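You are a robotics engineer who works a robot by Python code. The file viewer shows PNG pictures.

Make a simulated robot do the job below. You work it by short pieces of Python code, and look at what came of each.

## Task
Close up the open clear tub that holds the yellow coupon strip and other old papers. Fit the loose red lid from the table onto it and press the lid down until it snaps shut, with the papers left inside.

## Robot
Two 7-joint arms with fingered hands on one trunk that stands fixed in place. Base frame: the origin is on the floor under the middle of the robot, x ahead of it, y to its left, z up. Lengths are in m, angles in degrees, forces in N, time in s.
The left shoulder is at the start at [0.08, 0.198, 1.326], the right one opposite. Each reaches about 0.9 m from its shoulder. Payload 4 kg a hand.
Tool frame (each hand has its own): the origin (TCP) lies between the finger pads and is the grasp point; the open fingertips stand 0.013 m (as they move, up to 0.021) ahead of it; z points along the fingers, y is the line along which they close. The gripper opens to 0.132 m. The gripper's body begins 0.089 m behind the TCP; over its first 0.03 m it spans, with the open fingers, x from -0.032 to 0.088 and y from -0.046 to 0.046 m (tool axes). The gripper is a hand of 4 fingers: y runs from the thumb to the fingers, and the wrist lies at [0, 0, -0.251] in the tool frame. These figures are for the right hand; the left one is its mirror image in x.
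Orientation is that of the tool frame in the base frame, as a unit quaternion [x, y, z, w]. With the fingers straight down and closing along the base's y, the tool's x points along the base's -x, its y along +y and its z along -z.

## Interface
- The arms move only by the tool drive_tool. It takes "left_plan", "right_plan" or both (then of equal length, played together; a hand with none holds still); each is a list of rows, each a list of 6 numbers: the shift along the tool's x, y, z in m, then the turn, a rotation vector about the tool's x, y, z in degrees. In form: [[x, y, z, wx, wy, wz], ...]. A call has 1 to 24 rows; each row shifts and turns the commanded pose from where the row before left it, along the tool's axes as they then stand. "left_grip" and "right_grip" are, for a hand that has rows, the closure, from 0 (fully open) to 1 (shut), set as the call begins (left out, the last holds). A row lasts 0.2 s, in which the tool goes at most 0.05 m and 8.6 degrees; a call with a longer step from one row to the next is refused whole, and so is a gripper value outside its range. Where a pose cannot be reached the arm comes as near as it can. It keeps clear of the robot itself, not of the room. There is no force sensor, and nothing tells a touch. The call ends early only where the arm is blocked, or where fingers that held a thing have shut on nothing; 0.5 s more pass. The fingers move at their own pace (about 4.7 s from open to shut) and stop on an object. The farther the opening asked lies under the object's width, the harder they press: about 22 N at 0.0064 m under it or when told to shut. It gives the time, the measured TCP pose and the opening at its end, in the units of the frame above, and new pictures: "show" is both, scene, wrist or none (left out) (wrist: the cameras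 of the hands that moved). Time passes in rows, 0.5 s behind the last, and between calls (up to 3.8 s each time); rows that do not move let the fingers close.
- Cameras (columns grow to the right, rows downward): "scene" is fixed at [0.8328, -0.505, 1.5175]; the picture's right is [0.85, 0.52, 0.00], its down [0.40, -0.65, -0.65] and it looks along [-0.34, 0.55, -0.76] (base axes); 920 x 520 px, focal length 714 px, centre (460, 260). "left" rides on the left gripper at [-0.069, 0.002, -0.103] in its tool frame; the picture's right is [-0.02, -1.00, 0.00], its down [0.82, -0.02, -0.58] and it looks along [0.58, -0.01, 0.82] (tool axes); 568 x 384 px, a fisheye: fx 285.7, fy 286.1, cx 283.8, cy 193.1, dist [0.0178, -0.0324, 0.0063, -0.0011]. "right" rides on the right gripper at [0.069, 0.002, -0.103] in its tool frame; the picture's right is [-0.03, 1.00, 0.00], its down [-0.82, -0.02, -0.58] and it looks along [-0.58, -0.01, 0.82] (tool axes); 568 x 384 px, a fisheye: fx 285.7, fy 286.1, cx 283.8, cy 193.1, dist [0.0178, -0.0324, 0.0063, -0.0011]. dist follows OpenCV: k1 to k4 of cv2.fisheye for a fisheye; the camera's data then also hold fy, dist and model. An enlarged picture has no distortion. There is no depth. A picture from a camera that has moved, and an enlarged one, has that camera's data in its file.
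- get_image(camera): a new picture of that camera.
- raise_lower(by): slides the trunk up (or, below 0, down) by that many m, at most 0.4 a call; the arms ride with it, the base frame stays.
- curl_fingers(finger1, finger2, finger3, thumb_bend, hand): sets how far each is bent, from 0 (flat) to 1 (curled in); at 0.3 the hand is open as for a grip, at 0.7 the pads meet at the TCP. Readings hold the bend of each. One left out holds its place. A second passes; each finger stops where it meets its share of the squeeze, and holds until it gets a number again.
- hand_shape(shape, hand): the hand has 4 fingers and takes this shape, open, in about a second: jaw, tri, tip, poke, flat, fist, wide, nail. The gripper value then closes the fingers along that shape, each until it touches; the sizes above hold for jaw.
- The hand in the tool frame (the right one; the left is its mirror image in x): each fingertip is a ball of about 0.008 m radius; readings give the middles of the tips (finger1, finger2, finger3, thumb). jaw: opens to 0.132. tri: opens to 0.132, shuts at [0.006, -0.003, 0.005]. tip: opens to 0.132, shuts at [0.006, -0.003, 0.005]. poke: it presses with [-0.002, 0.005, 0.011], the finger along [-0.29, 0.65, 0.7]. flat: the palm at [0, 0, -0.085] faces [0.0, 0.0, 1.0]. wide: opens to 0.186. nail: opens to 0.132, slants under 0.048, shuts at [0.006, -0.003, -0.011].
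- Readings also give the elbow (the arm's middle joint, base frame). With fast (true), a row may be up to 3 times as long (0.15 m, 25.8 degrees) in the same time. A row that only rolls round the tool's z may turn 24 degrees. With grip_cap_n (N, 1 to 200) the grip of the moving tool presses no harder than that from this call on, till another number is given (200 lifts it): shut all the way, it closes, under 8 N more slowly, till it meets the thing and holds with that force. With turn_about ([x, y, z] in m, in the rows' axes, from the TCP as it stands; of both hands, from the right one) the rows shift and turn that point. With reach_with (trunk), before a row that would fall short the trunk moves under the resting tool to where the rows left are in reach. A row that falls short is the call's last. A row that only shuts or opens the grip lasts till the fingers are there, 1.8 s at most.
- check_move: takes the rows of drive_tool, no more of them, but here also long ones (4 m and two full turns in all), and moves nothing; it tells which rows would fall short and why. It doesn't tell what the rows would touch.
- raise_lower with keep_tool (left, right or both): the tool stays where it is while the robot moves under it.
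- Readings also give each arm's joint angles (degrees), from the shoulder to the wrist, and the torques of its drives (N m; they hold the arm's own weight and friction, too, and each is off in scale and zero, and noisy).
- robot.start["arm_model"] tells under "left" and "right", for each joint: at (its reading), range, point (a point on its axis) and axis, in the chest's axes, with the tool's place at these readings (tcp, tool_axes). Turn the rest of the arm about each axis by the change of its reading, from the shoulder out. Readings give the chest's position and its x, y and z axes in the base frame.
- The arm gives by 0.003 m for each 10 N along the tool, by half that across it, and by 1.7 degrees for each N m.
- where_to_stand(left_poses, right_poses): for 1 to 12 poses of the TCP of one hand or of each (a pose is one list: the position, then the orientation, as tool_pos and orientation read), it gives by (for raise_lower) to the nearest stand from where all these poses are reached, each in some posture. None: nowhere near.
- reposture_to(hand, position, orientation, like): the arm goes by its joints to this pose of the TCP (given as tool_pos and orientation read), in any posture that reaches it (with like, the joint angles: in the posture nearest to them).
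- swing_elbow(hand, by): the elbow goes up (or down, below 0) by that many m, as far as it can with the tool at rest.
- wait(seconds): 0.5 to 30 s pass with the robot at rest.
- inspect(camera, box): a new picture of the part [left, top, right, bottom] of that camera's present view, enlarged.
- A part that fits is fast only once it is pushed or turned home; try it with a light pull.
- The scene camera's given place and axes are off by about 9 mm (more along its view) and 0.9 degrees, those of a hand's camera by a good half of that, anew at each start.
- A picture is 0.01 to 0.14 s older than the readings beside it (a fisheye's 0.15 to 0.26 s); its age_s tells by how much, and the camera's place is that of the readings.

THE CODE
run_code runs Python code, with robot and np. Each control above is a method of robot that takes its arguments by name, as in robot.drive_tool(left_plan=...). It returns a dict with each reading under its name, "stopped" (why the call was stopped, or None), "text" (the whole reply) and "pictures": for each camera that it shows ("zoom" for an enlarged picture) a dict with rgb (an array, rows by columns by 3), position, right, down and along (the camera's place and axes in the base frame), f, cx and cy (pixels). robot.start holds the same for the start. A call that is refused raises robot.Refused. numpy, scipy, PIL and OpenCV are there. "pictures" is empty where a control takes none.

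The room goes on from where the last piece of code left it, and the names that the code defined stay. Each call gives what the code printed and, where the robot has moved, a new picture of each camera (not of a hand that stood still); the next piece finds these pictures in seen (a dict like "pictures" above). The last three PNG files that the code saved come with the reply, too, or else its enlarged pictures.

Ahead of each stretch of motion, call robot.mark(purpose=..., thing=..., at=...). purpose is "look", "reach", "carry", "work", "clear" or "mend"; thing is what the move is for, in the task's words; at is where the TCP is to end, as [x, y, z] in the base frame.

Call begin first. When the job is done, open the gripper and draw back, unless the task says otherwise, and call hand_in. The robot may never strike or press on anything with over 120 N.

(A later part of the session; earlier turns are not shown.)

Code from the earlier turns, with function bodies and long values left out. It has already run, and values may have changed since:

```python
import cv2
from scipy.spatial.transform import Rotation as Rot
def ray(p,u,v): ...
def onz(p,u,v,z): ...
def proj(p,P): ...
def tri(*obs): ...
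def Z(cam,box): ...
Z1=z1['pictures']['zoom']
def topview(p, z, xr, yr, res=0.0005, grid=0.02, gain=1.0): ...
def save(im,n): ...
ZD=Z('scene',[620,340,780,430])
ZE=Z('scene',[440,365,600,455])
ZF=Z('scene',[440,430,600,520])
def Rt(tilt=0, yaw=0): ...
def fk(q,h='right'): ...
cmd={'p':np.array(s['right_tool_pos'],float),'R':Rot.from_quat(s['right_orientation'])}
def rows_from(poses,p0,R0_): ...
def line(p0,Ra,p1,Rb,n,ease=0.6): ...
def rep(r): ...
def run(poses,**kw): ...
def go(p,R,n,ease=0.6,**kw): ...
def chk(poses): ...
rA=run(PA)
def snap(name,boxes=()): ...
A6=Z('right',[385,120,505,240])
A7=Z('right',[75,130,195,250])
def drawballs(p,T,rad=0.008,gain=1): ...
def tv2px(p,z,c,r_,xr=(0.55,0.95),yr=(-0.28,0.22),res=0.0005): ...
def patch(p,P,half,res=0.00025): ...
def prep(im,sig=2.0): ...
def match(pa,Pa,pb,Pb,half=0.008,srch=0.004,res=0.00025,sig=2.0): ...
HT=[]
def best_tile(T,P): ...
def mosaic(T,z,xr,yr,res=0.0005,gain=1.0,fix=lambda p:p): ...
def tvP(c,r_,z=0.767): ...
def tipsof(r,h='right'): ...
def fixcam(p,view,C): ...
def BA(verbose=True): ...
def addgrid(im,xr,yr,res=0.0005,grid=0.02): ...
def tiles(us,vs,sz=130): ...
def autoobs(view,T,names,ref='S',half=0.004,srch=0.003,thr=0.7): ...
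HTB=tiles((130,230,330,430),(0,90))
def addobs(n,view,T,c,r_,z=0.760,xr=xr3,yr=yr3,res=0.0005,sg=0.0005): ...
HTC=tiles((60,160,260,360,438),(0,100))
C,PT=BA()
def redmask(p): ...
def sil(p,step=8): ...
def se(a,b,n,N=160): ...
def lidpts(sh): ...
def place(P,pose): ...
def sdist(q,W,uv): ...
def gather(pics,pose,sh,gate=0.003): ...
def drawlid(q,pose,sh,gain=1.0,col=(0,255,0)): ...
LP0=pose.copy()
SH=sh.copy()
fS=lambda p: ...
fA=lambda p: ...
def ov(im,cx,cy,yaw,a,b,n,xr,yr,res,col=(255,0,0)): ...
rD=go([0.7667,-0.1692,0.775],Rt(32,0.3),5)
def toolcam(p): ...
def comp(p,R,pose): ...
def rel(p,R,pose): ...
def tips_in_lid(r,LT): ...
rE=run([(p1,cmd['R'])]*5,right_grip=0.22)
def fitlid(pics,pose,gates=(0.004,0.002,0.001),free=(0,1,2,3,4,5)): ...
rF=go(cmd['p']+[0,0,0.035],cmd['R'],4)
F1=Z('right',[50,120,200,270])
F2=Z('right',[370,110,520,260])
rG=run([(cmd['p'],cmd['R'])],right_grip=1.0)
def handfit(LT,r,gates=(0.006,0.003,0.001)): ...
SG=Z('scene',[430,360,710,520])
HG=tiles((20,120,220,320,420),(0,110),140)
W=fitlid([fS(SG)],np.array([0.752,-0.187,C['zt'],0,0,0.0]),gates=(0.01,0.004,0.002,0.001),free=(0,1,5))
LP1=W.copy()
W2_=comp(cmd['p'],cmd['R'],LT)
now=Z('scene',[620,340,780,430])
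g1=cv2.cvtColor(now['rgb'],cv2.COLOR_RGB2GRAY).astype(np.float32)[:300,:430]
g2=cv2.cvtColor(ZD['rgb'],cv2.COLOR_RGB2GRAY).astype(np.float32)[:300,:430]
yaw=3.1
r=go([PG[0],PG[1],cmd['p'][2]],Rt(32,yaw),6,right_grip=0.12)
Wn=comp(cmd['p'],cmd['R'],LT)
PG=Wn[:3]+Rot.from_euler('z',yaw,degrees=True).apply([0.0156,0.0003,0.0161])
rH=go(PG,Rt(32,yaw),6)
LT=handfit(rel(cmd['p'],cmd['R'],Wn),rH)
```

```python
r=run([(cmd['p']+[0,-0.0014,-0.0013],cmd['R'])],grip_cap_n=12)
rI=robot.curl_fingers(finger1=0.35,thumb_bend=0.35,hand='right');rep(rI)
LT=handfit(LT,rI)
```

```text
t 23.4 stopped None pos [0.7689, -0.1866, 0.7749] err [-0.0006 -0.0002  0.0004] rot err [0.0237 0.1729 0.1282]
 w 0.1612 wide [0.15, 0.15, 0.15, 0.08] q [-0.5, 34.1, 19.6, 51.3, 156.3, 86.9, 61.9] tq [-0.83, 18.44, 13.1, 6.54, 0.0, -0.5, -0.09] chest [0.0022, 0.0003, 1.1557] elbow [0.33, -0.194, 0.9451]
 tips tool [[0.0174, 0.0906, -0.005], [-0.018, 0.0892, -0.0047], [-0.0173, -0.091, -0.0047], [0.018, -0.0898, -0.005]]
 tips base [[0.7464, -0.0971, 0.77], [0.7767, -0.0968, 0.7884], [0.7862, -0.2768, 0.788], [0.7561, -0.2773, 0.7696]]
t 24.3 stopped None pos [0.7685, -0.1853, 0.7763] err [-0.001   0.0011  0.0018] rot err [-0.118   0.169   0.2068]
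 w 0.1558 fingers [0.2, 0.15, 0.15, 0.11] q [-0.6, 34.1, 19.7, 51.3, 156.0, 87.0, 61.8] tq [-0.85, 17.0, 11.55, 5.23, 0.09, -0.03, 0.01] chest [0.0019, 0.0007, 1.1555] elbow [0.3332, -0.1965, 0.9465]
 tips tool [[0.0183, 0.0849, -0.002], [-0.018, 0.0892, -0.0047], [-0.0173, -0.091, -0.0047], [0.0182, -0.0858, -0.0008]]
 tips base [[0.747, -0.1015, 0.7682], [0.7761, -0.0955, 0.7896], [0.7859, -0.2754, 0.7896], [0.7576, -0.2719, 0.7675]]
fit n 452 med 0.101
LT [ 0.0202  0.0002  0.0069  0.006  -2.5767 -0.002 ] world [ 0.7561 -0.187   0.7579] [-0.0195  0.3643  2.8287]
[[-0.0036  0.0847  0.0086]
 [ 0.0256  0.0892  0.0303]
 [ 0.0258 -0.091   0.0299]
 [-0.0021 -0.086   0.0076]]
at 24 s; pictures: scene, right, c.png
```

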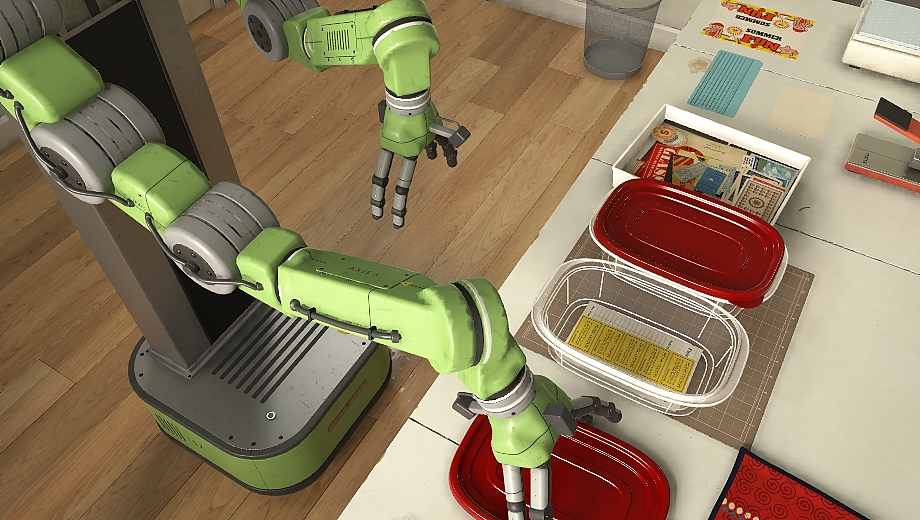

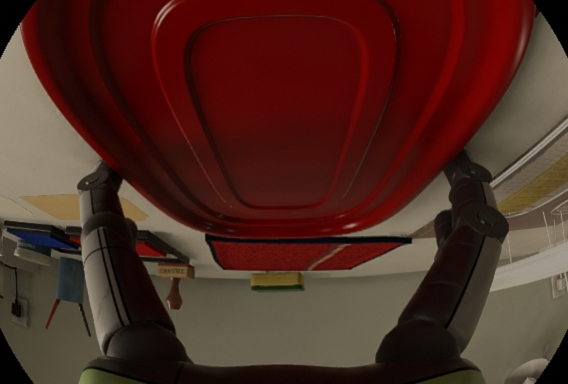

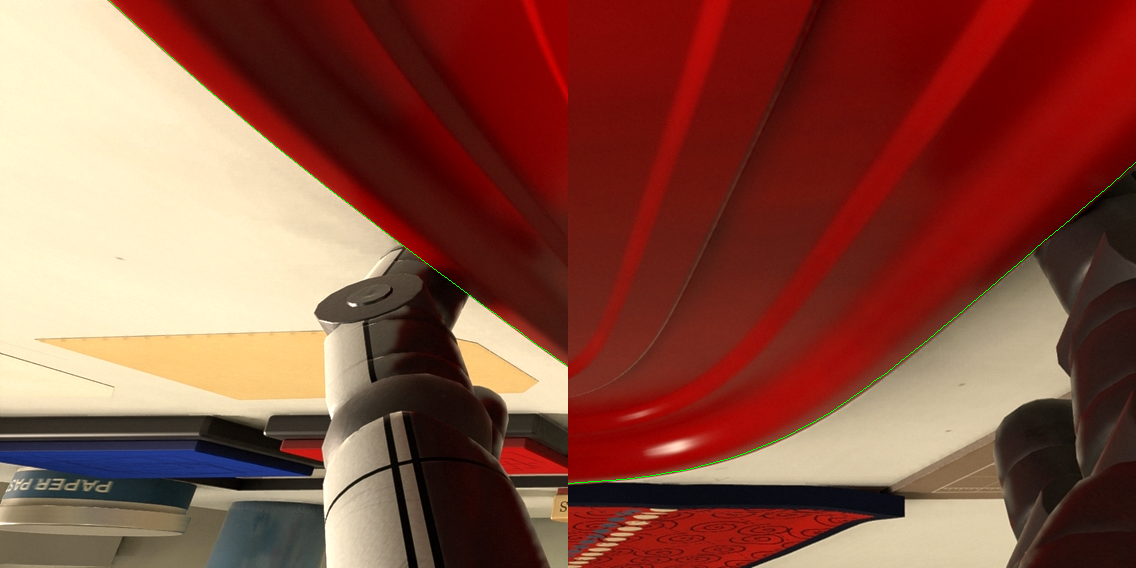

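```python
robot.mark(purpose='carry',thing='loose red lid',at=[0.772,0.013,0.85])
rJ=go(cmd['p']+[0,0,0.03],cmd['R'],4)
LT=handfit(LT,rJ)
SF=Z('scene',[440,360,720,520]);W=fitlid([fS(SF)],comp(cmd['p'],cmd['R'],LT));print(W[:3],np.degrees(W[3:]))
```

```text
t 25.5 stopped None pos [0.7699, -0.1852, 0.803] err [ 0.0004  0.0012 -0.0015] rot err [0.0199 0.3144 0.126 ]
 w 0.1438 fingers [0.27, 0.15, 0.15, 0.15] q [-0.5, 34.3, 22.3, 52.4, 154.2, 92.0, 60.0] tq [-0.6, 18.57, 13.66, 6.69, -0.06, -0.27, -0.17] chest [0.0031, 0.0001, 1.1544] elbow [0.332, -0.1973, 0.9537]
 tips tool [[0.0179, 0.0781, 0.0024], [-0.018, 0.0892, -0.0047], [-0.0173, -0.091, -0.0047], [0.0191, -0.0807, 0.0023]]
 tips base [[0.7516, -0.108, 0.7916], [0.7777, -0.0954, 0.8165], [0.7873, -0.2754, 0.816], [0.7594, -0.2666, 0.791]]
fit n 16 med 0.12
LT [ 0.0549  0.0066 -0.0209 -0.2021 -2.575   0.0135] world [ 0.7116 -0.1829  0.7931] [-1.8281  0.0545 11.5528]
[[ 0.0538  0.0643  0.0021]
 [ 0.0817  0.0705  0.0275]
 [ 0.0546 -0.1075  0.0214]
 [ 0.0294 -0.0925 -0.0035]]
Traceback (most recent call last):
  File "code36", line 5, in <module>
    SF=Z('scene',[440,360,720,520]);W=fitlid([fS(SF)],comp(cmd['p'],cmd['R'],LT));print(W[:3],np.degrees(W[3:]))
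                                      ~~~~~~^^^^^^^^^^^^^^^^^^^^^^^^^^^^^^^^^^^^^
  File "code28", line 8, in fitlid
    so=least_squares(f,np.full(len(free),0.01),bounds=(-3,3),loss='soft_l1' if gate>0.003 else 'cauchy',f_scale=0.3,diff_step=None);pose[free]+=so.x*sc
  File "code28", line 7, in f
    po=p0.copy();po[free]+=x*sc;W=place(LPTS,po);return np.r_[np.concatenate([sdist(q,W,uv) for q,uv in G])*1000,0.1*x]
                                                              ~~~~~~~~~~~~~~^^^^^^^^^^^^^^^^^^^^^^^^^^^^^^^
ValueError: need at least one array to concatenate
at 26 s; pictures: scene, right, c.png
```

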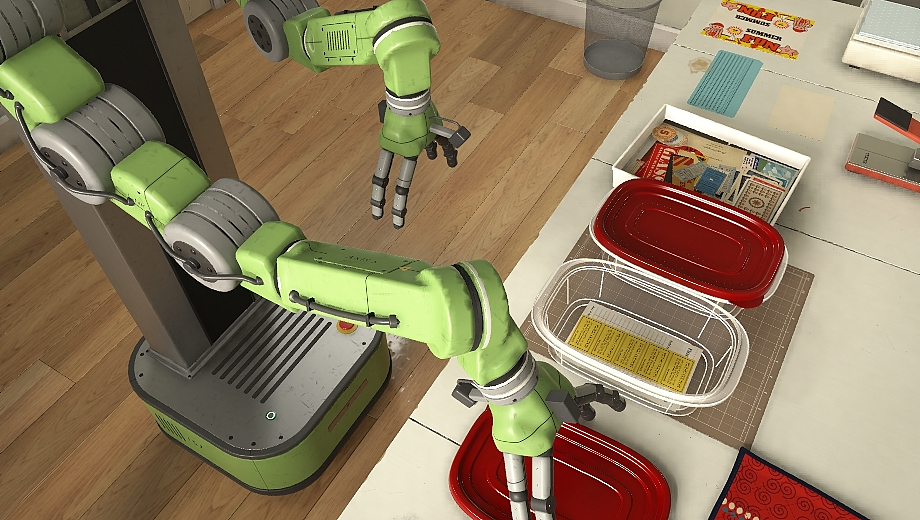

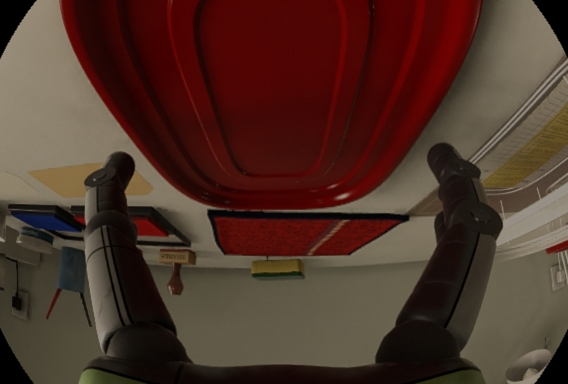

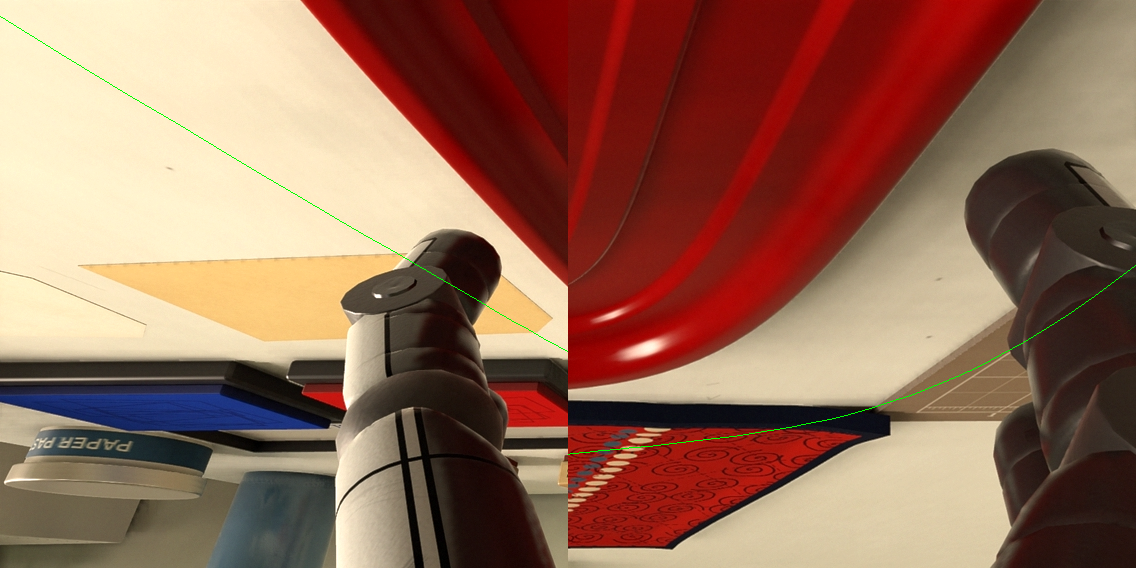

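```python
SG2=Z('scene',[430,360,710,520])
W=fitlid([fS(SG2)],LP1,gates=(0.006,0.002,0.001),free=(0,1,5));print(W[:3],np.degrees(W[3:]),'was',LP1[:3],np.degrees(LP1[3:]))
LT=handfit(rel(cmd['p'],cmd['R'],W),rJ)
J1=Z('right',[60,130,200,330]);J2=Z('right',[380,120,520,320])
# finger plane view: tool plane x=0.028
def planeview(q,xx,yr=(-0.115,0.115),zr=(-0.10,0.03),res=0.00025,gain=2.0):
    ys=np.arange(yr[0],yr[1],res);zs=np.arange(zr[0],zr[1],res);Y,Zz=np.meshgrid(ys,zs);out=np.zeros(Y.shape+(3,),np.uint8)
    for p in q:
        uv=proj(p,np.stack([np.full(Y.size,xx),Y.ravel(),Zz.ravel()],1)).astype(np.float32)
        out=np.maximum(out,cv2.remap(np.ascontiguousarray(p['rgb']),uv[:,0].reshape(Y.shape),uv[:,1].reshape(Y.shape),cv2.INTER_LINEAR))
    return np.clip(out*gain,0,255).astype(np.uint8)
im=planeview([toolcam(J1),toolcam(J2)],0.028)
for t in np.array(rJ['right_fingertips'])[[0,3]]: cv2.circle(im,(int((t[1]+0.115)/0.00025),int((t[2]+0.1)/0.00025)),32,(0,255,0),1)
save(im,'a.png')
im=planeview([toolcam(F1),toolcam(F2)],0.028)
for t in np.array(rF['right_fingertips'])[[0,3]]: cv2.circle(im,(int((t[1]+0.115)/0.00025),int((t[2]+0.1)/0.00025)),32,(0,255,0),1)
save(im,'b.png')
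save(np.clip(128+2*(SG2['rgb'].astype(int)-SG['rgb']),0,255).astype(np.uint8),'c.png')
```

```text
fit n 103 med 0.149
[ 0.7553 -0.1889  0.7592] [0.     0.     2.7834] was [ 0.7532 -0.1856  0.7592] [0.     0.     3.5391]
fit n 463 med 0.051
LT [ 0.0335 -0.003   0.0276  0.0214 -2.5809 -0.0065] world [ 0.7558 -0.1902  0.7633] [-0.0172  0.1198  2.1453]
[[-0.0015  0.0811  0.0297]
 [ 0.0249  0.0927  0.0548]
 [ 0.0274 -0.0875  0.0544]
 [ 0.0001 -0.0777  0.0291]]
at 26 s; pictures: a.png, b.png, c.png
```

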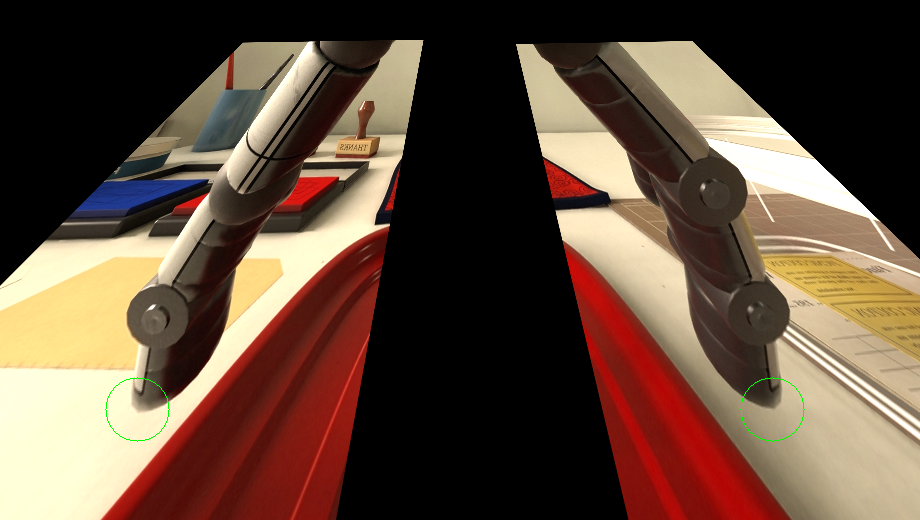

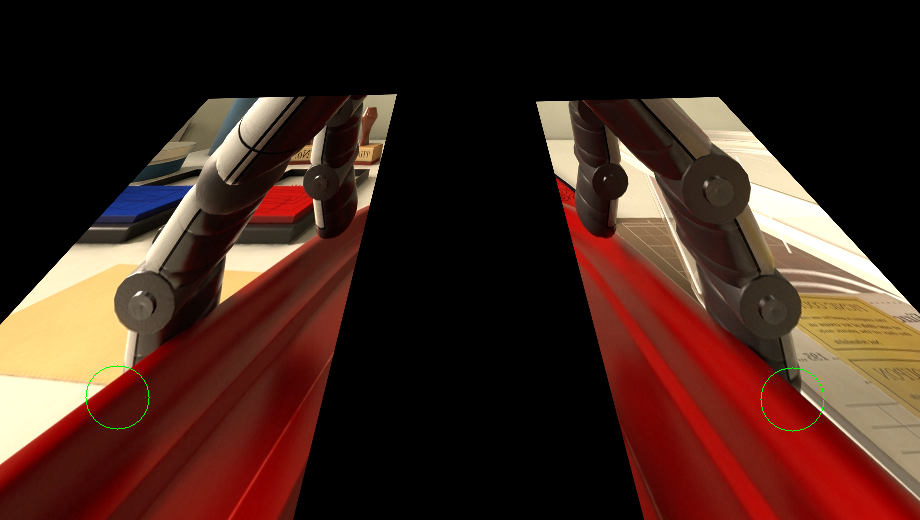

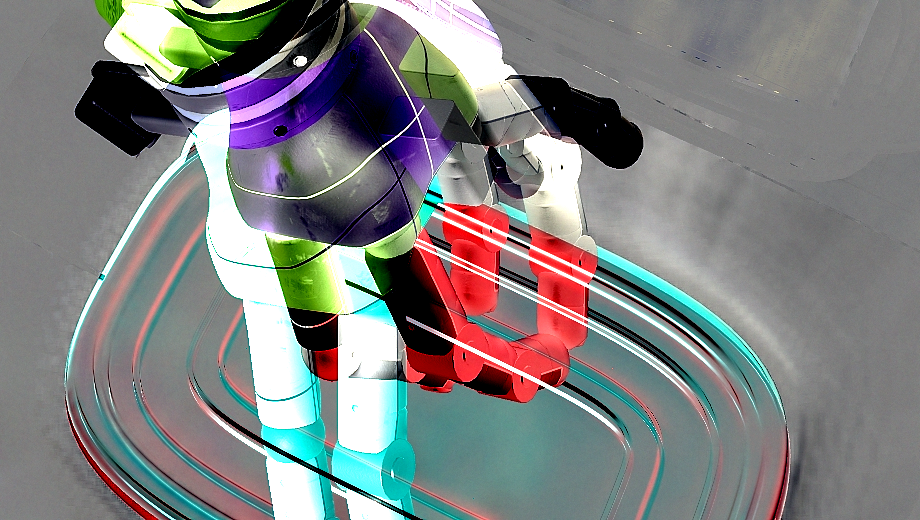

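```python
Wn=comp(cmd['p'],cmd['R'],LT);yaw=2.3
PG=Wn[:3]+Rot.from_euler('z',yaw,degrees=True).apply([0.0165,0.0,0.0168]);print(PG)
robot.mark(purpose='mend',thing='loose red lid',at=[float(v) for v in PG.round(4)])
rK=go(PG+[0,0,0.018],Rt(32,yaw),3,right_grip=0.12,grip_cap_n=200)
LT=handfit(rel(cmd['p'],cmd['R'],Wn),rK)
for nm,r_ in (('D',rD),('E',rE),('F',rF),('H',rH),('I',rI),('J',rJ),('K',rK)):
    p,_=fk(r_['right_joint angles']);print(nm,np.array(r_['chest position'])+np.array(r_['chest axes']).T@p,r_['right_tool_pos'])
```

```text
[ 0.7723 -0.1895  0.7801]
t 26.5 stopped None pos [0.7729, -0.1892, 0.7973] err [ 0.0006  0.0003 -0.0008] rot err [ 0.3136 -0.0419 -0.0645]
 w 0.1634 wide [0.15, 0.15, 0.15, 0.06] q [-0.2, 34.9, 21.2, 51.7, 154.8, 90.1, 61.4] tq [-0.57, 18.86, 13.87, 6.81, 0.04, -0.38, -0.14] chest [0.003, 0.0001, 1.1544] elbow [0.3333, -0.1976, 0.9523]
 tips tool [[0.0181, 0.0907, -0.0039], [-0.018, 0.0892, -0.0047], [-0.0173, -0.091, -0.0047], [0.0194, -0.0903, -0.0047]]
 tips base [[0.752, -0.0992, 0.7915], [0.7822, -0.0996, 0.8113], [0.7886, -0.2797, 0.81], [0.7575, -0.2801, 0.7905]]
fit n 473 med 0.052
LT [ 0.0357  0.0002  0.0237 -0.0027 -2.5768 -0.0066] world [ 0.7546 -0.19    0.7591] [-0.3113  0.3523  2.3348]
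[[ 0.0002  0.0903  0.0332]
 [ 0.0303  0.0887  0.0532]
 [ 0.0296 -0.0915  0.0519]
 [-0.0014 -0.0907  0.0322]]
D [ 0.767  -0.1682  0.7741] [0.7674, -0.1686, 0.7721]
E [ 0.7654 -0.1695  0.7757] [0.767, -0.1704, 0.7754]
F [ 0.7666 -0.1697  0.8115] [0.7671, -0.17, 0.8122]
H [ 0.7686 -0.1832  0.7767] [0.7695, -0.184, 0.7749]
I [ 0.7682 -0.1836  0.777 ] [0.7685, -0.1853, 0.7763]
J [ 0.7693 -0.1845  0.8041] [0.7699, -0.1852, 0.803]
K [ 0.7724 -0.1888  0.7981] [0.7729, -0.1892, 0.7973]
at 27 s; pictures: scene, right, c.png
```

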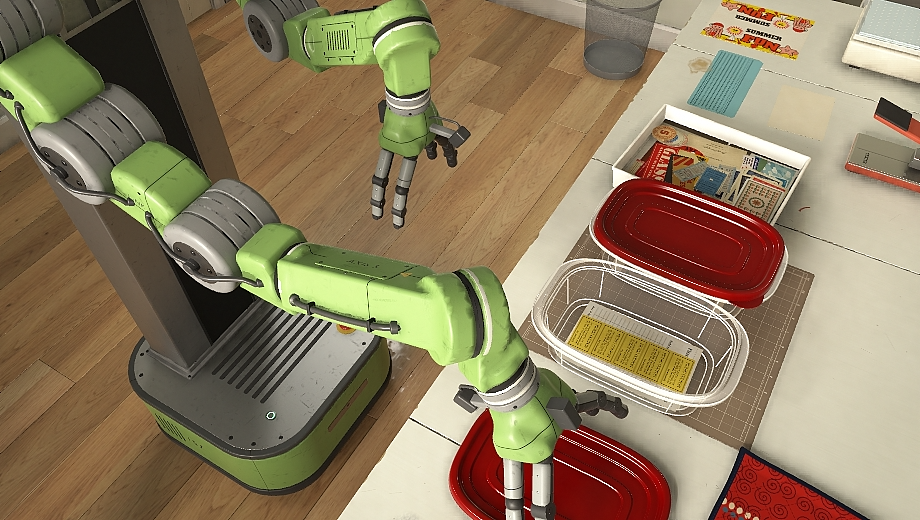

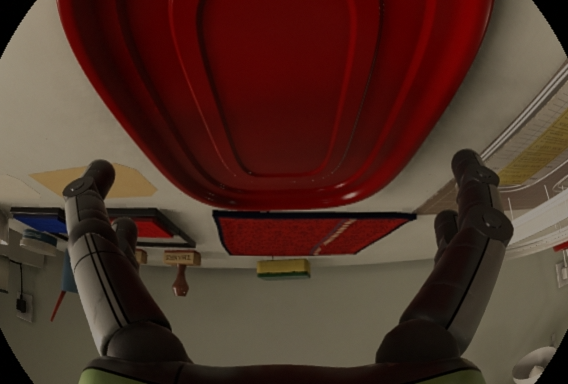

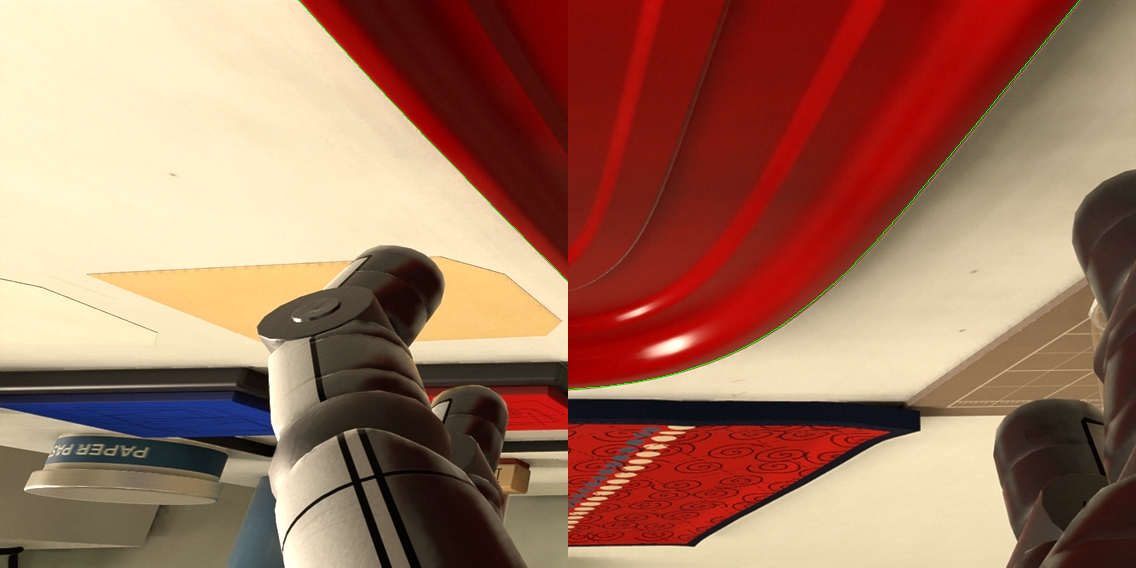

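```python
Wn=comp(cmd['p'],cmd['R'],LT)
p1=cmd['p']+[-0.0008,-0.0002,-0.0215]
rL=run(line(cmd['p'],cmd['R'],p1,cmd['R'],3)+[(p1,cmd['R'])])
LT=handfit(rel(cmd['p'],cmd['R'],Wn),rL)
rM=robot.curl_fingers(finger1=0.6,thumb_bend=0.6,hand='right');rep(rM)
LT=handfit(LT,rM)
M1=Z('right',[50,120,200,270]);M2=Z('right',[370,110,520,260])
im=planeview([toolcam(M1),toolcam(M2)],0.028)
for t in np.array(rM['right_fingertips'])[[0,3]]: cv2.circle(im,(int((t[1]+0.115)/0.00025),int((t[2]+0.1)/0.00025)),32,(0,255,0),1)
save(im,'a.png')
```

```text
t 27.6 stopped None pos [0.7711, -0.1885, 0.7749] err [-0.0004  0.0012 -0.0017] rot err [ 0.3136 -0.0419 -0.0645]
 w 0.1635 wide [0.15, 0.15, 0.15, 0.06] q [-0.2, 34.4, 19.3, 51.1, 156.4, 86.3, 62.8] tq [-0.71, 18.76, 14.03, 6.94, -0.07, -0.38, -0.18] chest [0.003, 0.0001, 1.1544] elbow [0.3329, -0.1944, 0.9477]
 tips tool [[0.018, 0.0901, -0.0057], [-0.018, 0.0892, -0.0047], [-0.0173, -0.091, -0.0047], [0.0194, -0.0903, -0.0047]]
 tips base [[0.7493, -0.0992, 0.7707], [0.7804, -0.0989, 0.7889], [0.7868, -0.279, 0.7876], [0.7557, -0.2794, 0.7681]]
fit n 440 med 0.075
LT [ 0.0224  0.001   0.0051 -0.0017 -2.5762 -0.009 ] world [ 0.7552 -0.1894  0.7604] [-0.3981  0.3842  2.2638]
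[[-0.0021  0.0891  0.0121]
 [ 0.0288  0.0881  0.0305]
 [ 0.0283 -0.0921  0.0289]
 [-0.0027 -0.0913  0.0093]]
t 28.9 stopped None pos [0.7714, -0.1903, 0.779] err [-0.0001 -0.0006  0.0024] rot err [-0.1851 -0.304   0.0304]
 w 0.1537 fingers [0.17, 0.15, 0.15, 0.3] q [-0.3, 34.6, 19.5, 51.1, 155.7, 86.6, 62.7] tq [-2.01, 15.33, 10.57, 3.85, 0.51, 0.48, 0.02] chest [0.0011, -0.0002, 1.1539] elbow [0.3312, -0.1981, 0.9477]
 tips tool [[0.0181, 0.0872, -0.0022], [-0.018, 0.0892, -0.0047], [-0.0173, -0.091, -0.0047], [0.0166, -0.0807, 0.0027]]
 tips base [[0.7514, -0.1039, 0.7709], [0.7805, -0.1006, 0.7923], [0.7872, -0.2807, 0.7925], [0.7621, -0.2715, 0.7681]]
fit n 489 med 0.095
LT [ 0.0222  0.0011  0.0077 -0.016  -2.5754  0.0126] world [ 0.7567 -0.1892  0.7583] [0.3191 0.4446 3.1059]
[[-0.0006  0.0862  0.0101]
 [ 0.0286  0.0879  0.0315]
 [ 0.0254 -0.0923  0.0322]
 [ 0.0009 -0.0818  0.0077]]
at 29 s; pictures: scene, right, c.png, a.png
```

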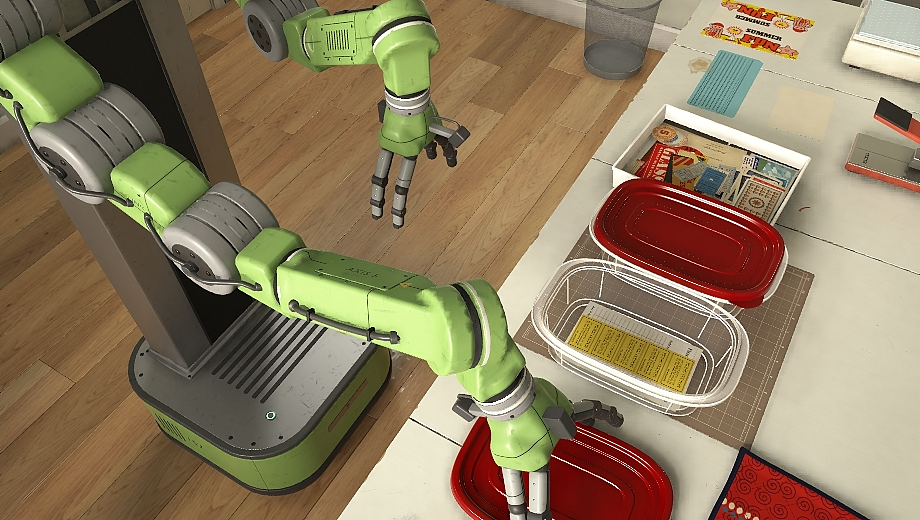

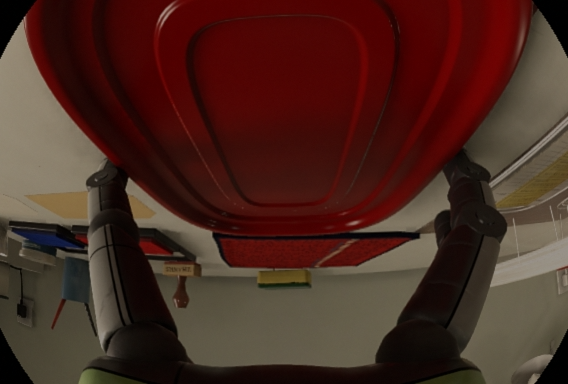

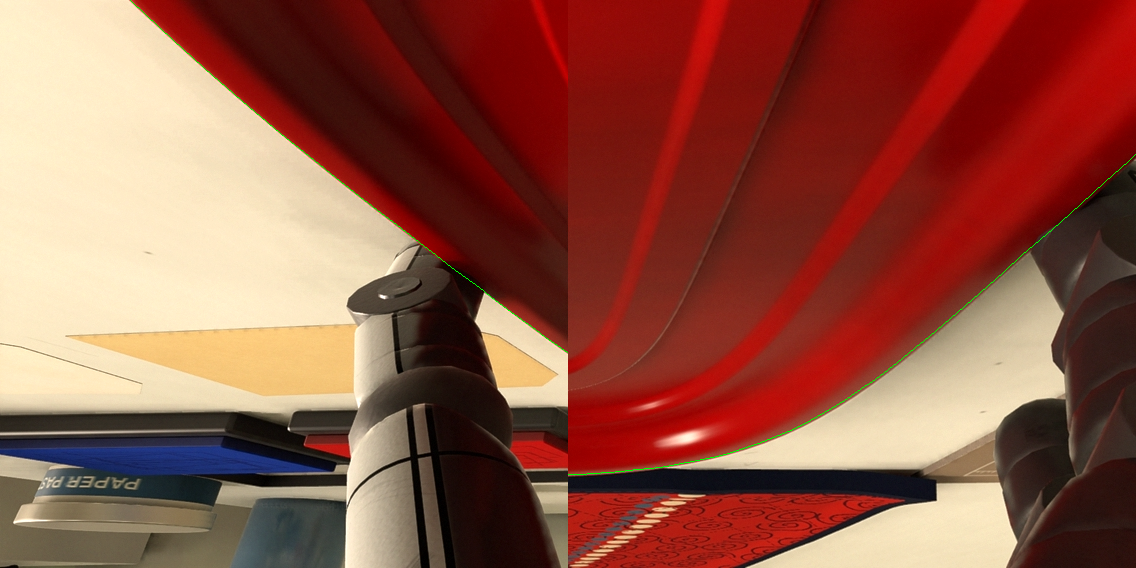

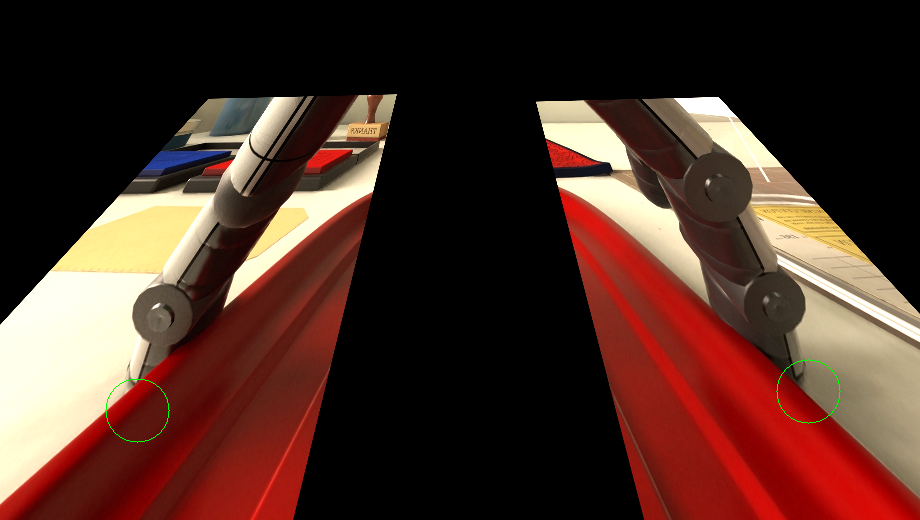

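```python
p1=cmd['p']+[0,0,0.016]
rN=run(line(cmd['p'],cmd['R'],p1,cmd['R'],4)+[(p1,cmd['R'])])
SF=Z('scene',[440,360,720,520])
N1=Z('right',[50,120,200,270]);N2=Z('right',[370,110,520,260])
im=planeview([toolcam(N1),toolcam(N2)],0.028);save(im,'a.png')
if rN['right_fingertips'][0][1]-rN['right_fingertips'][3][1]>0.162: LT=handfit(LT,rN)
else: LT=handfit(rel(cmd['p'],cmd['R'],Wn),rN)
```

```text
t 30.4 stopped None pos [0.7711, -0.19, 0.7916] err [-0.0004 -0.0003 -0.001 ] rot err [ 0.1719 -0.0448  0.014 ]
 w 0.1117 fingers [0.37, 0.15, 0.15, 0.3] q [-0.2, 34.6, 20.9, 51.7, 154.9, 89.5, 61.6] tq [-0.42, 18.79, 13.68, 6.78, 0.02, -0.44, -0.19] chest [0.0026, -0.0013, 1.1542] elbow [0.3332, -0.1991, 0.9528]
 tips tool [[0.0179, 0.063, 0.0068], [-0.018, 0.0892, -0.0047], [-0.0173, -0.091, -0.0047], [0.0182, -0.0634, 0.0113]]
 tips base [[0.757, -0.1275, 0.7765], [0.7803, -0.1004, 0.8054], [0.7869, -0.2805, 0.8045], [0.7642, -0.2537, 0.7722]]
fit n 267 med 0.166
LT [ 0.0425 -0.0057  0.027   0.0805 -2.7362 -0.0803] world [ 0.75   -0.1962  0.7472] [-2.0788 -8.9255 -1.7881]
[[ 0.01    0.0682  0.0312]
 [ 0.0367  0.0951  0.0571]
 [ 0.0483 -0.0845  0.0488]
 [ 0.0201 -0.0575  0.0213]]
at 30 s; pictures: scene, right, a.png, c.png
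```

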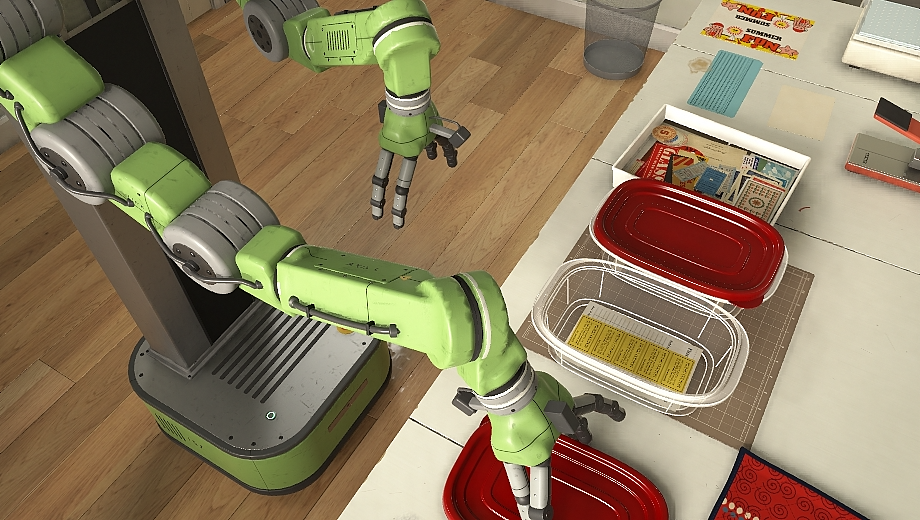

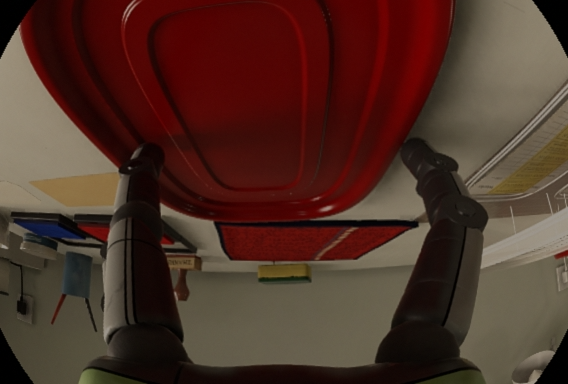

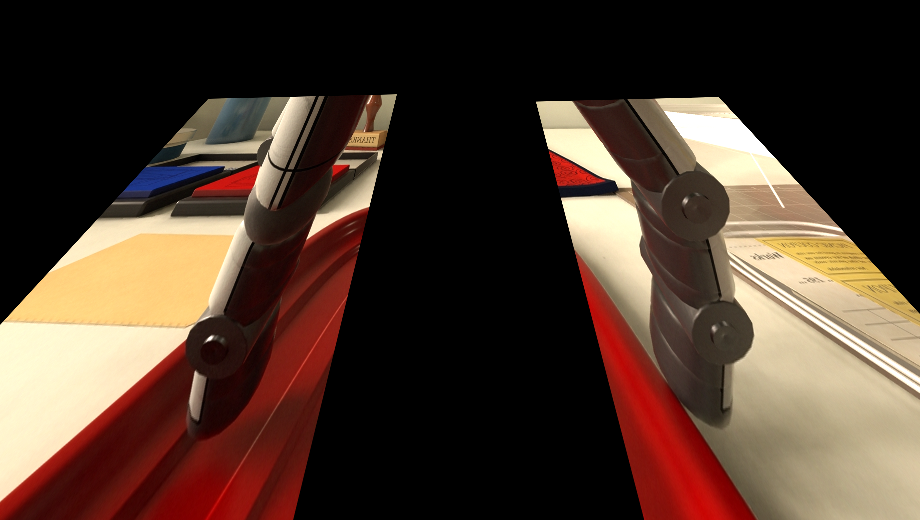

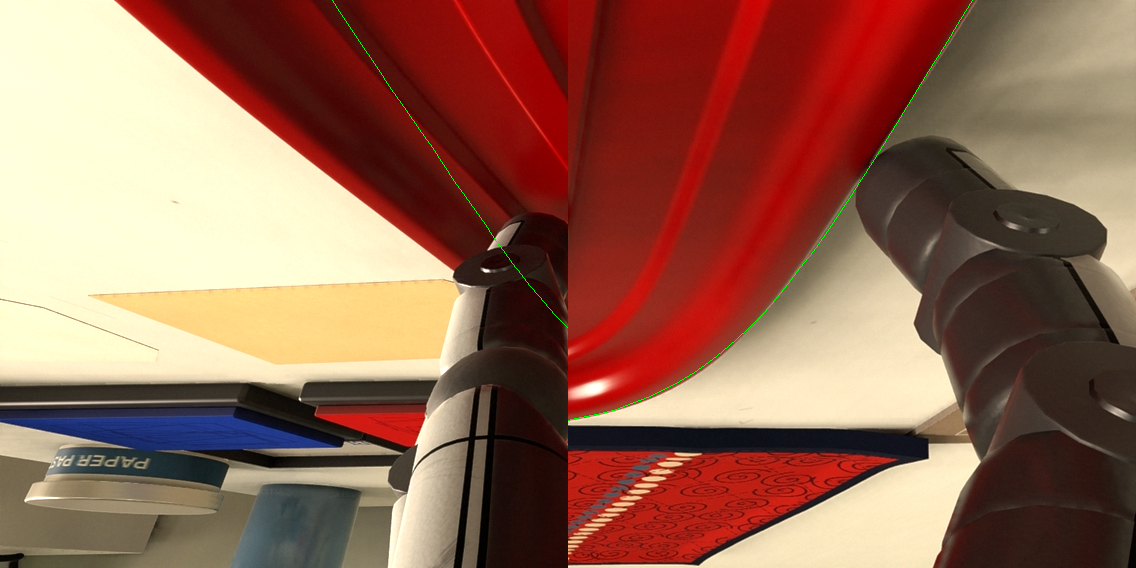

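```python
SG3=Z('scene',[420,370,690,520])
W=fitlid([fS(SG3)],np.array([0.758,-0.213,C['zt'],0,0,0.04]),gates=(0.012,0.004,0.002,0.001),free=(0,1,5));print(W[:3],np.degrees(W[3:]));LP2=W.copy()
HN=tiles((20,120,220,320,420),(0,110),140)
LT=fitlid([toolcam(p) for p in HN],rel(cmd['p'],cmd['R'],W),(0.006,0.003,0.001));Wn=comp(cmd['p'],cmd['R'],LT);print(Wn[:3],np.degrees(Wn[3:]));print(tips_in_lid(rN,LT))
def inlid(q,pose):
    R=Rot.from_rotvec(pose[3:]).inv();q=dict(q);q['position']=R.apply(q['position']-pose[:3])
    for k in('right','down','along'): q[k]=R.apply(q[k])
    return q
# strips across the lid at z=0, from different views
views=[('S',[inlid(fS(p),LP0) for p in [ZE,ZF,Z1]]),('A2',[inlid(fA(p),LP0) for p in HT]),('B',[inlid(fixcam(p,'B',C),LP0) for p in HTB]),('C',[inlid(fixcam(p,'C',C),LP0) for p in HTC]),('N',[inlid(toolcam(p),LT) for p in HN])]
ims=[]
for nm,T in views:
    print(nm,T[0]['position'])
    x0=-0.03 if nm=='N' else 0.0
    im=mosaic(T,0.0,(x0-0.004,x0+0.008),(0.02,0.1),res=0.00008,gain=1.0 if nm=='S' else 2.0)[:150,:1000].copy()
    for y in np.arange(0.02,0.1,0.005): c=int((0.1-y)/0.00008);cv2.line(im,(c,0),(c,12),(0,255,255),1);cv2.putText(im,'%d'%round(y*1000),(c-8,24),0,0.4,(0,255,255),1)
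    ims.append(im)
save(np.vstack(ims),'a.png')
ims=[]
for nm,T in views:
    im=mosaic(T,0.0,(0.06,0.16),(0.004,0.019),res=0.0001,gain=1.0 if nm=='S' else 2.0)[:1000,:150].transpose(1,0,2).copy()
    for y in np.arange(0.06,0.16,0.005): c=int((0.16-y)/0.0001);cv2.line(im,(c,0),(c,12),(0,255,255),1);cv2.putText(im,'%d'%round(y*1000),(c-8,24),0,0.4,(0,255,255),1)
    ims.append(im)
save(np.vstack(ims),'b.png')
```

```text
fit n 98 med 0.1
[ 0.7602 -0.2095  0.7592] [0.     0.     3.1695]
fit n 435 med 0.091
[ 0.7621 -0.2071  0.7604] [-0.4758  0.2064  3.1024]
[[-0.0004  0.0798  0.0176]
 [ 0.0242  0.1054  0.0467]
 [ 0.0211 -0.0747  0.0448]
 [-0.     -0.0466  0.0126]]
S [ 0.0842 -0.3461  0.7664]
A2 [-0.2712 -0.0025  0.2491]
B [-0.121  -0.0043  0.2139]
C [-0.1178 -0.0051  0.1138]
N [-0.1146  0.0202  0.0831]
at 30 s; pictures: a.png, b.png
```

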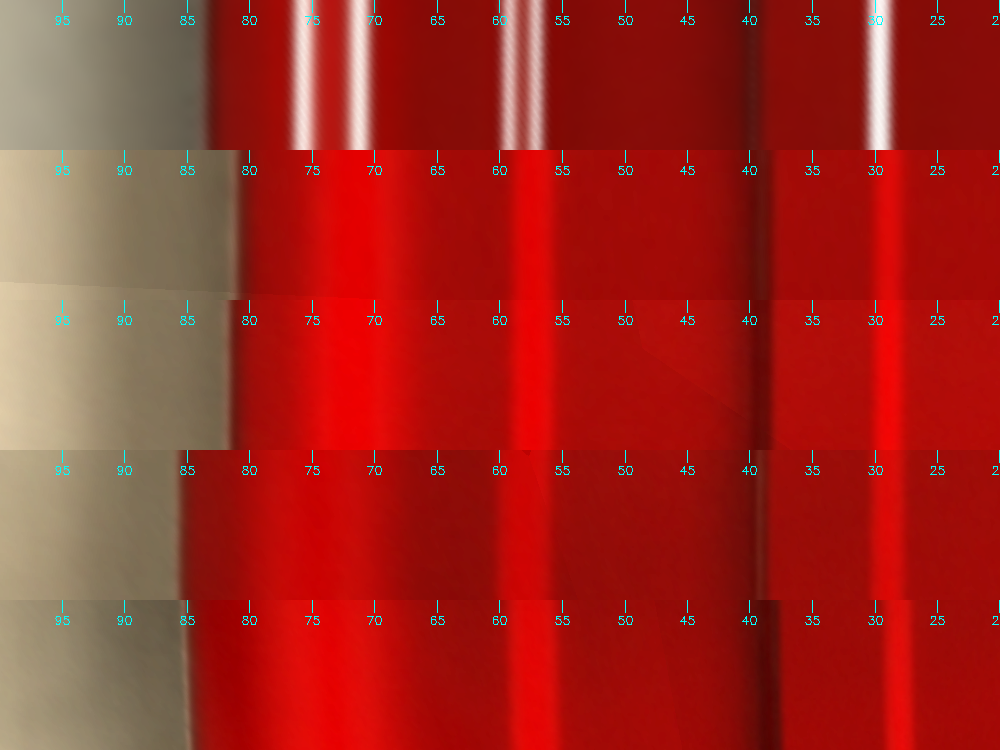

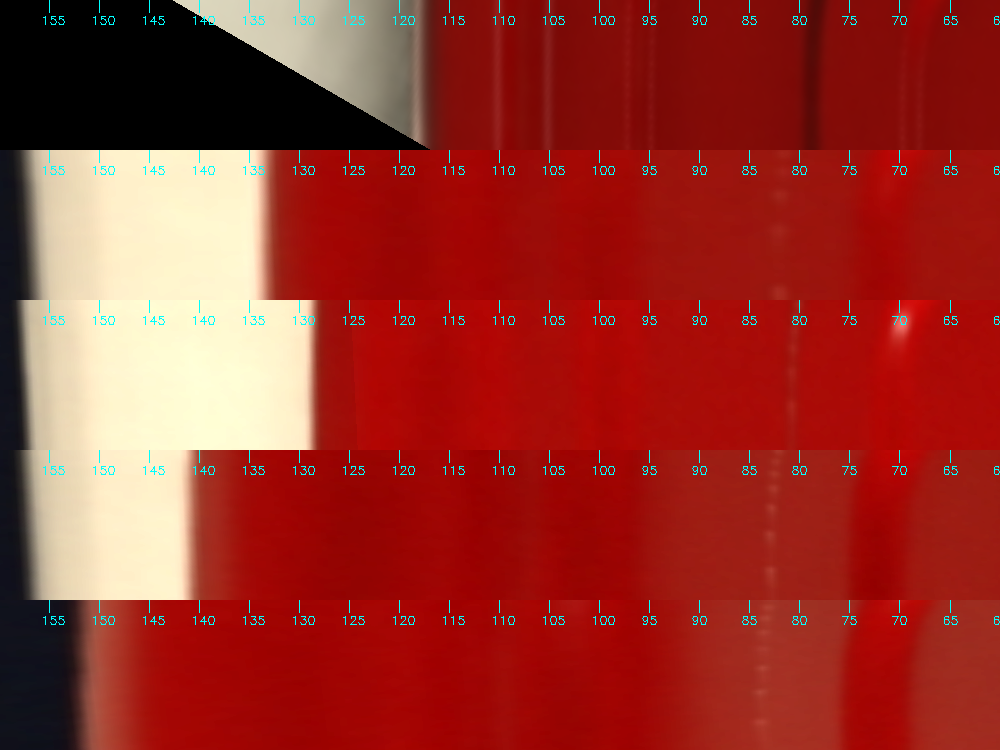

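```python
cmd['R']=Rot.from_rotvec(np.radians([0.3,0,0]))*cmd['R']
Wn=comp(cmd['p'],cmd['R'],LT);yaw=3.1;R1=Rt(32,yaw)
PG=Wn[:3]+np.array([0,0,0.0102])-R1.apply([0.018,0,0.0075]);print(PG,cmd['p'])
robot.mark(purpose='mend',thing='loose red lid',at=[float(v) for v in PG.round(4)])
p0=cmd['p'].copy();top=np.array([PG[0],PG[1],p0[2]+0.009])
r=run([(p0+[0,0,0.007],cmd['R'])]+line(p0+[0,0,0.009],cmd['R'],top,R1,3))
r=run([(top,R1)],right_grip=0.55)
LT=handfit(rel(cmd['p'],cmd['R'],Wn),r)
```

```text
[ 0.7734 -0.2063  0.7864] [ 0.7715 -0.1897  0.7926]
t 32.3 stopped None pos [0.7741, -0.2047, 0.8014] err [ 0.0007  0.0016 -0.0002] rot err [-0.316  -0.0568 -0.3301]
 w 0.11 fingers [0.37, 0.15, 0.15, 0.3] q [1.3, 35.2, 21.5, 51.6, 155.2, 90.7, 59.1] tq [-0.79, 19.72, 13.59, 6.47, -0.12, -0.3, -0.1] chest [0.0028, -0.0015, 1.1543] elbow [0.3371, -0.2031, 0.9547]
 tips tool [[0.0178, 0.0619, 0.0074], [-0.018, 0.0892, -0.0047], [-0.0173, -0.091, -0.0047], [0.0186, -0.0632, 0.0113]]
 tips base [[0.76, -0.1435, 0.7853], [0.7825, -0.1149, 0.8144], [0.7907, -0.2949, 0.8151], [0.7674, -0.2684, 0.7823]]
t 34.3 stopped None pos [0.774, -0.2047, 0.8013] err [ 0.0006  0.0016 -0.0003] rot err [-0.316  -0.0568 -0.3301]
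 w 0.0824 wide [0.45, 0.45, 0.45, 0.45] q [1.3, 35.2, 21.5, 51.6, 155.2, 90.7, 59.1] tq [-0.89, 19.22, 14.04, 6.82, -0.03, -0.39, -0.16] chest [0.0028, -0.0015, 1.1543] elbow [0.3371, -0.2031, 0.9547]
 tips tool [[0.0182, 0.0495, 0.0058], [-0.018, 0.0487, 0.0048], [-0.0177, -0.0492, 0.0049], [0.0183, -0.0492, 0.0052]]
 tips base [[0.7593, -0.1559, 0.7865], [0.7894, -0.1552, 0.8065], [0.794, -0.253, 0.8068], [0.7636, -0.2545, 0.7875]]
fit n 446 med 0.068
LT [ 0.0343 -0.0047  0.0292 -0.0068 -2.5787  0.0032] world [ 0.76   -0.2117  0.7587] [0.0444 0.2509 3.4162]
[[ 0.0015  0.0542  0.0283]
 [ 0.0316  0.0532  0.0485]
 [ 0.0308 -0.0447  0.0483]
 [ 0.0005 -0.0445  0.0289]]
at 34 s; pictures: scene, right, c.png
```

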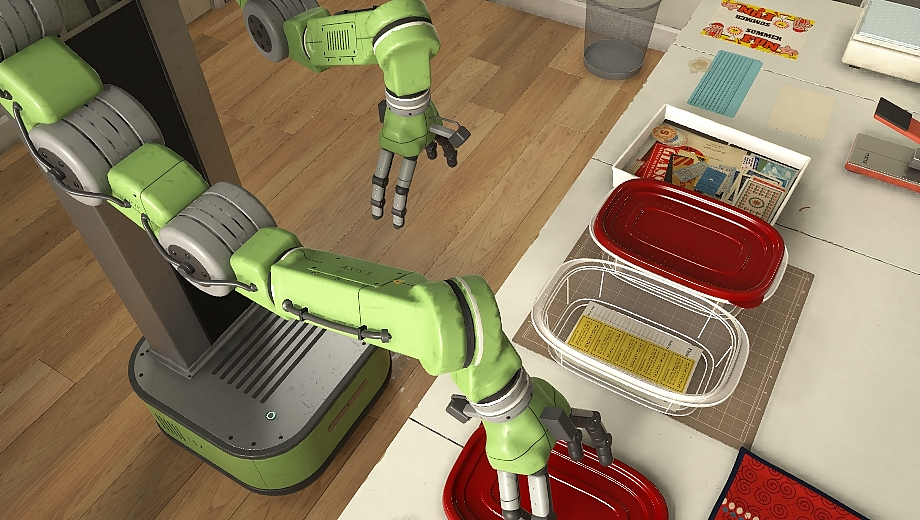

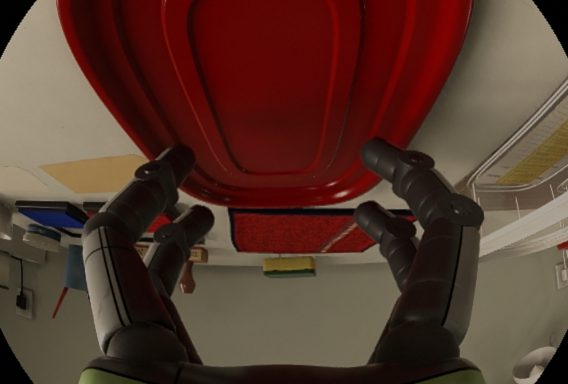

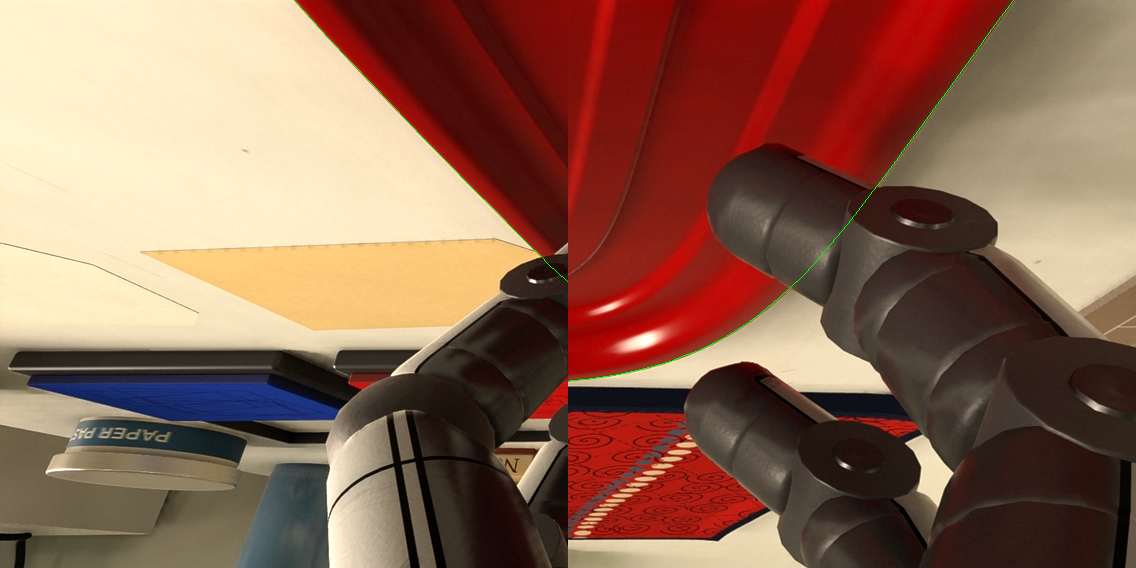

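```python
rO=r
O1=Z('right',[70,120,230,330]);O2=Z('right',[340,110,500,320])
ims=[]
for T,rr in (([O1,O2],rO),([A6,A7],rA)):
    im=planeview([toolcam(p) for p in T],0.028,zr=(-0.09,0.02))
    for t in np.array(rr['right_fingertips'])[[0,3]]: cv2.circle(im,(int((t[1]+0.115)/0.00025),int((t[2]+0.09)/0.00025)),32,(0,255,0),1)
    ims.append(im)
save(np.vstack(ims),'a.png')
```

```text
at 34 s; pictures: a.png
```

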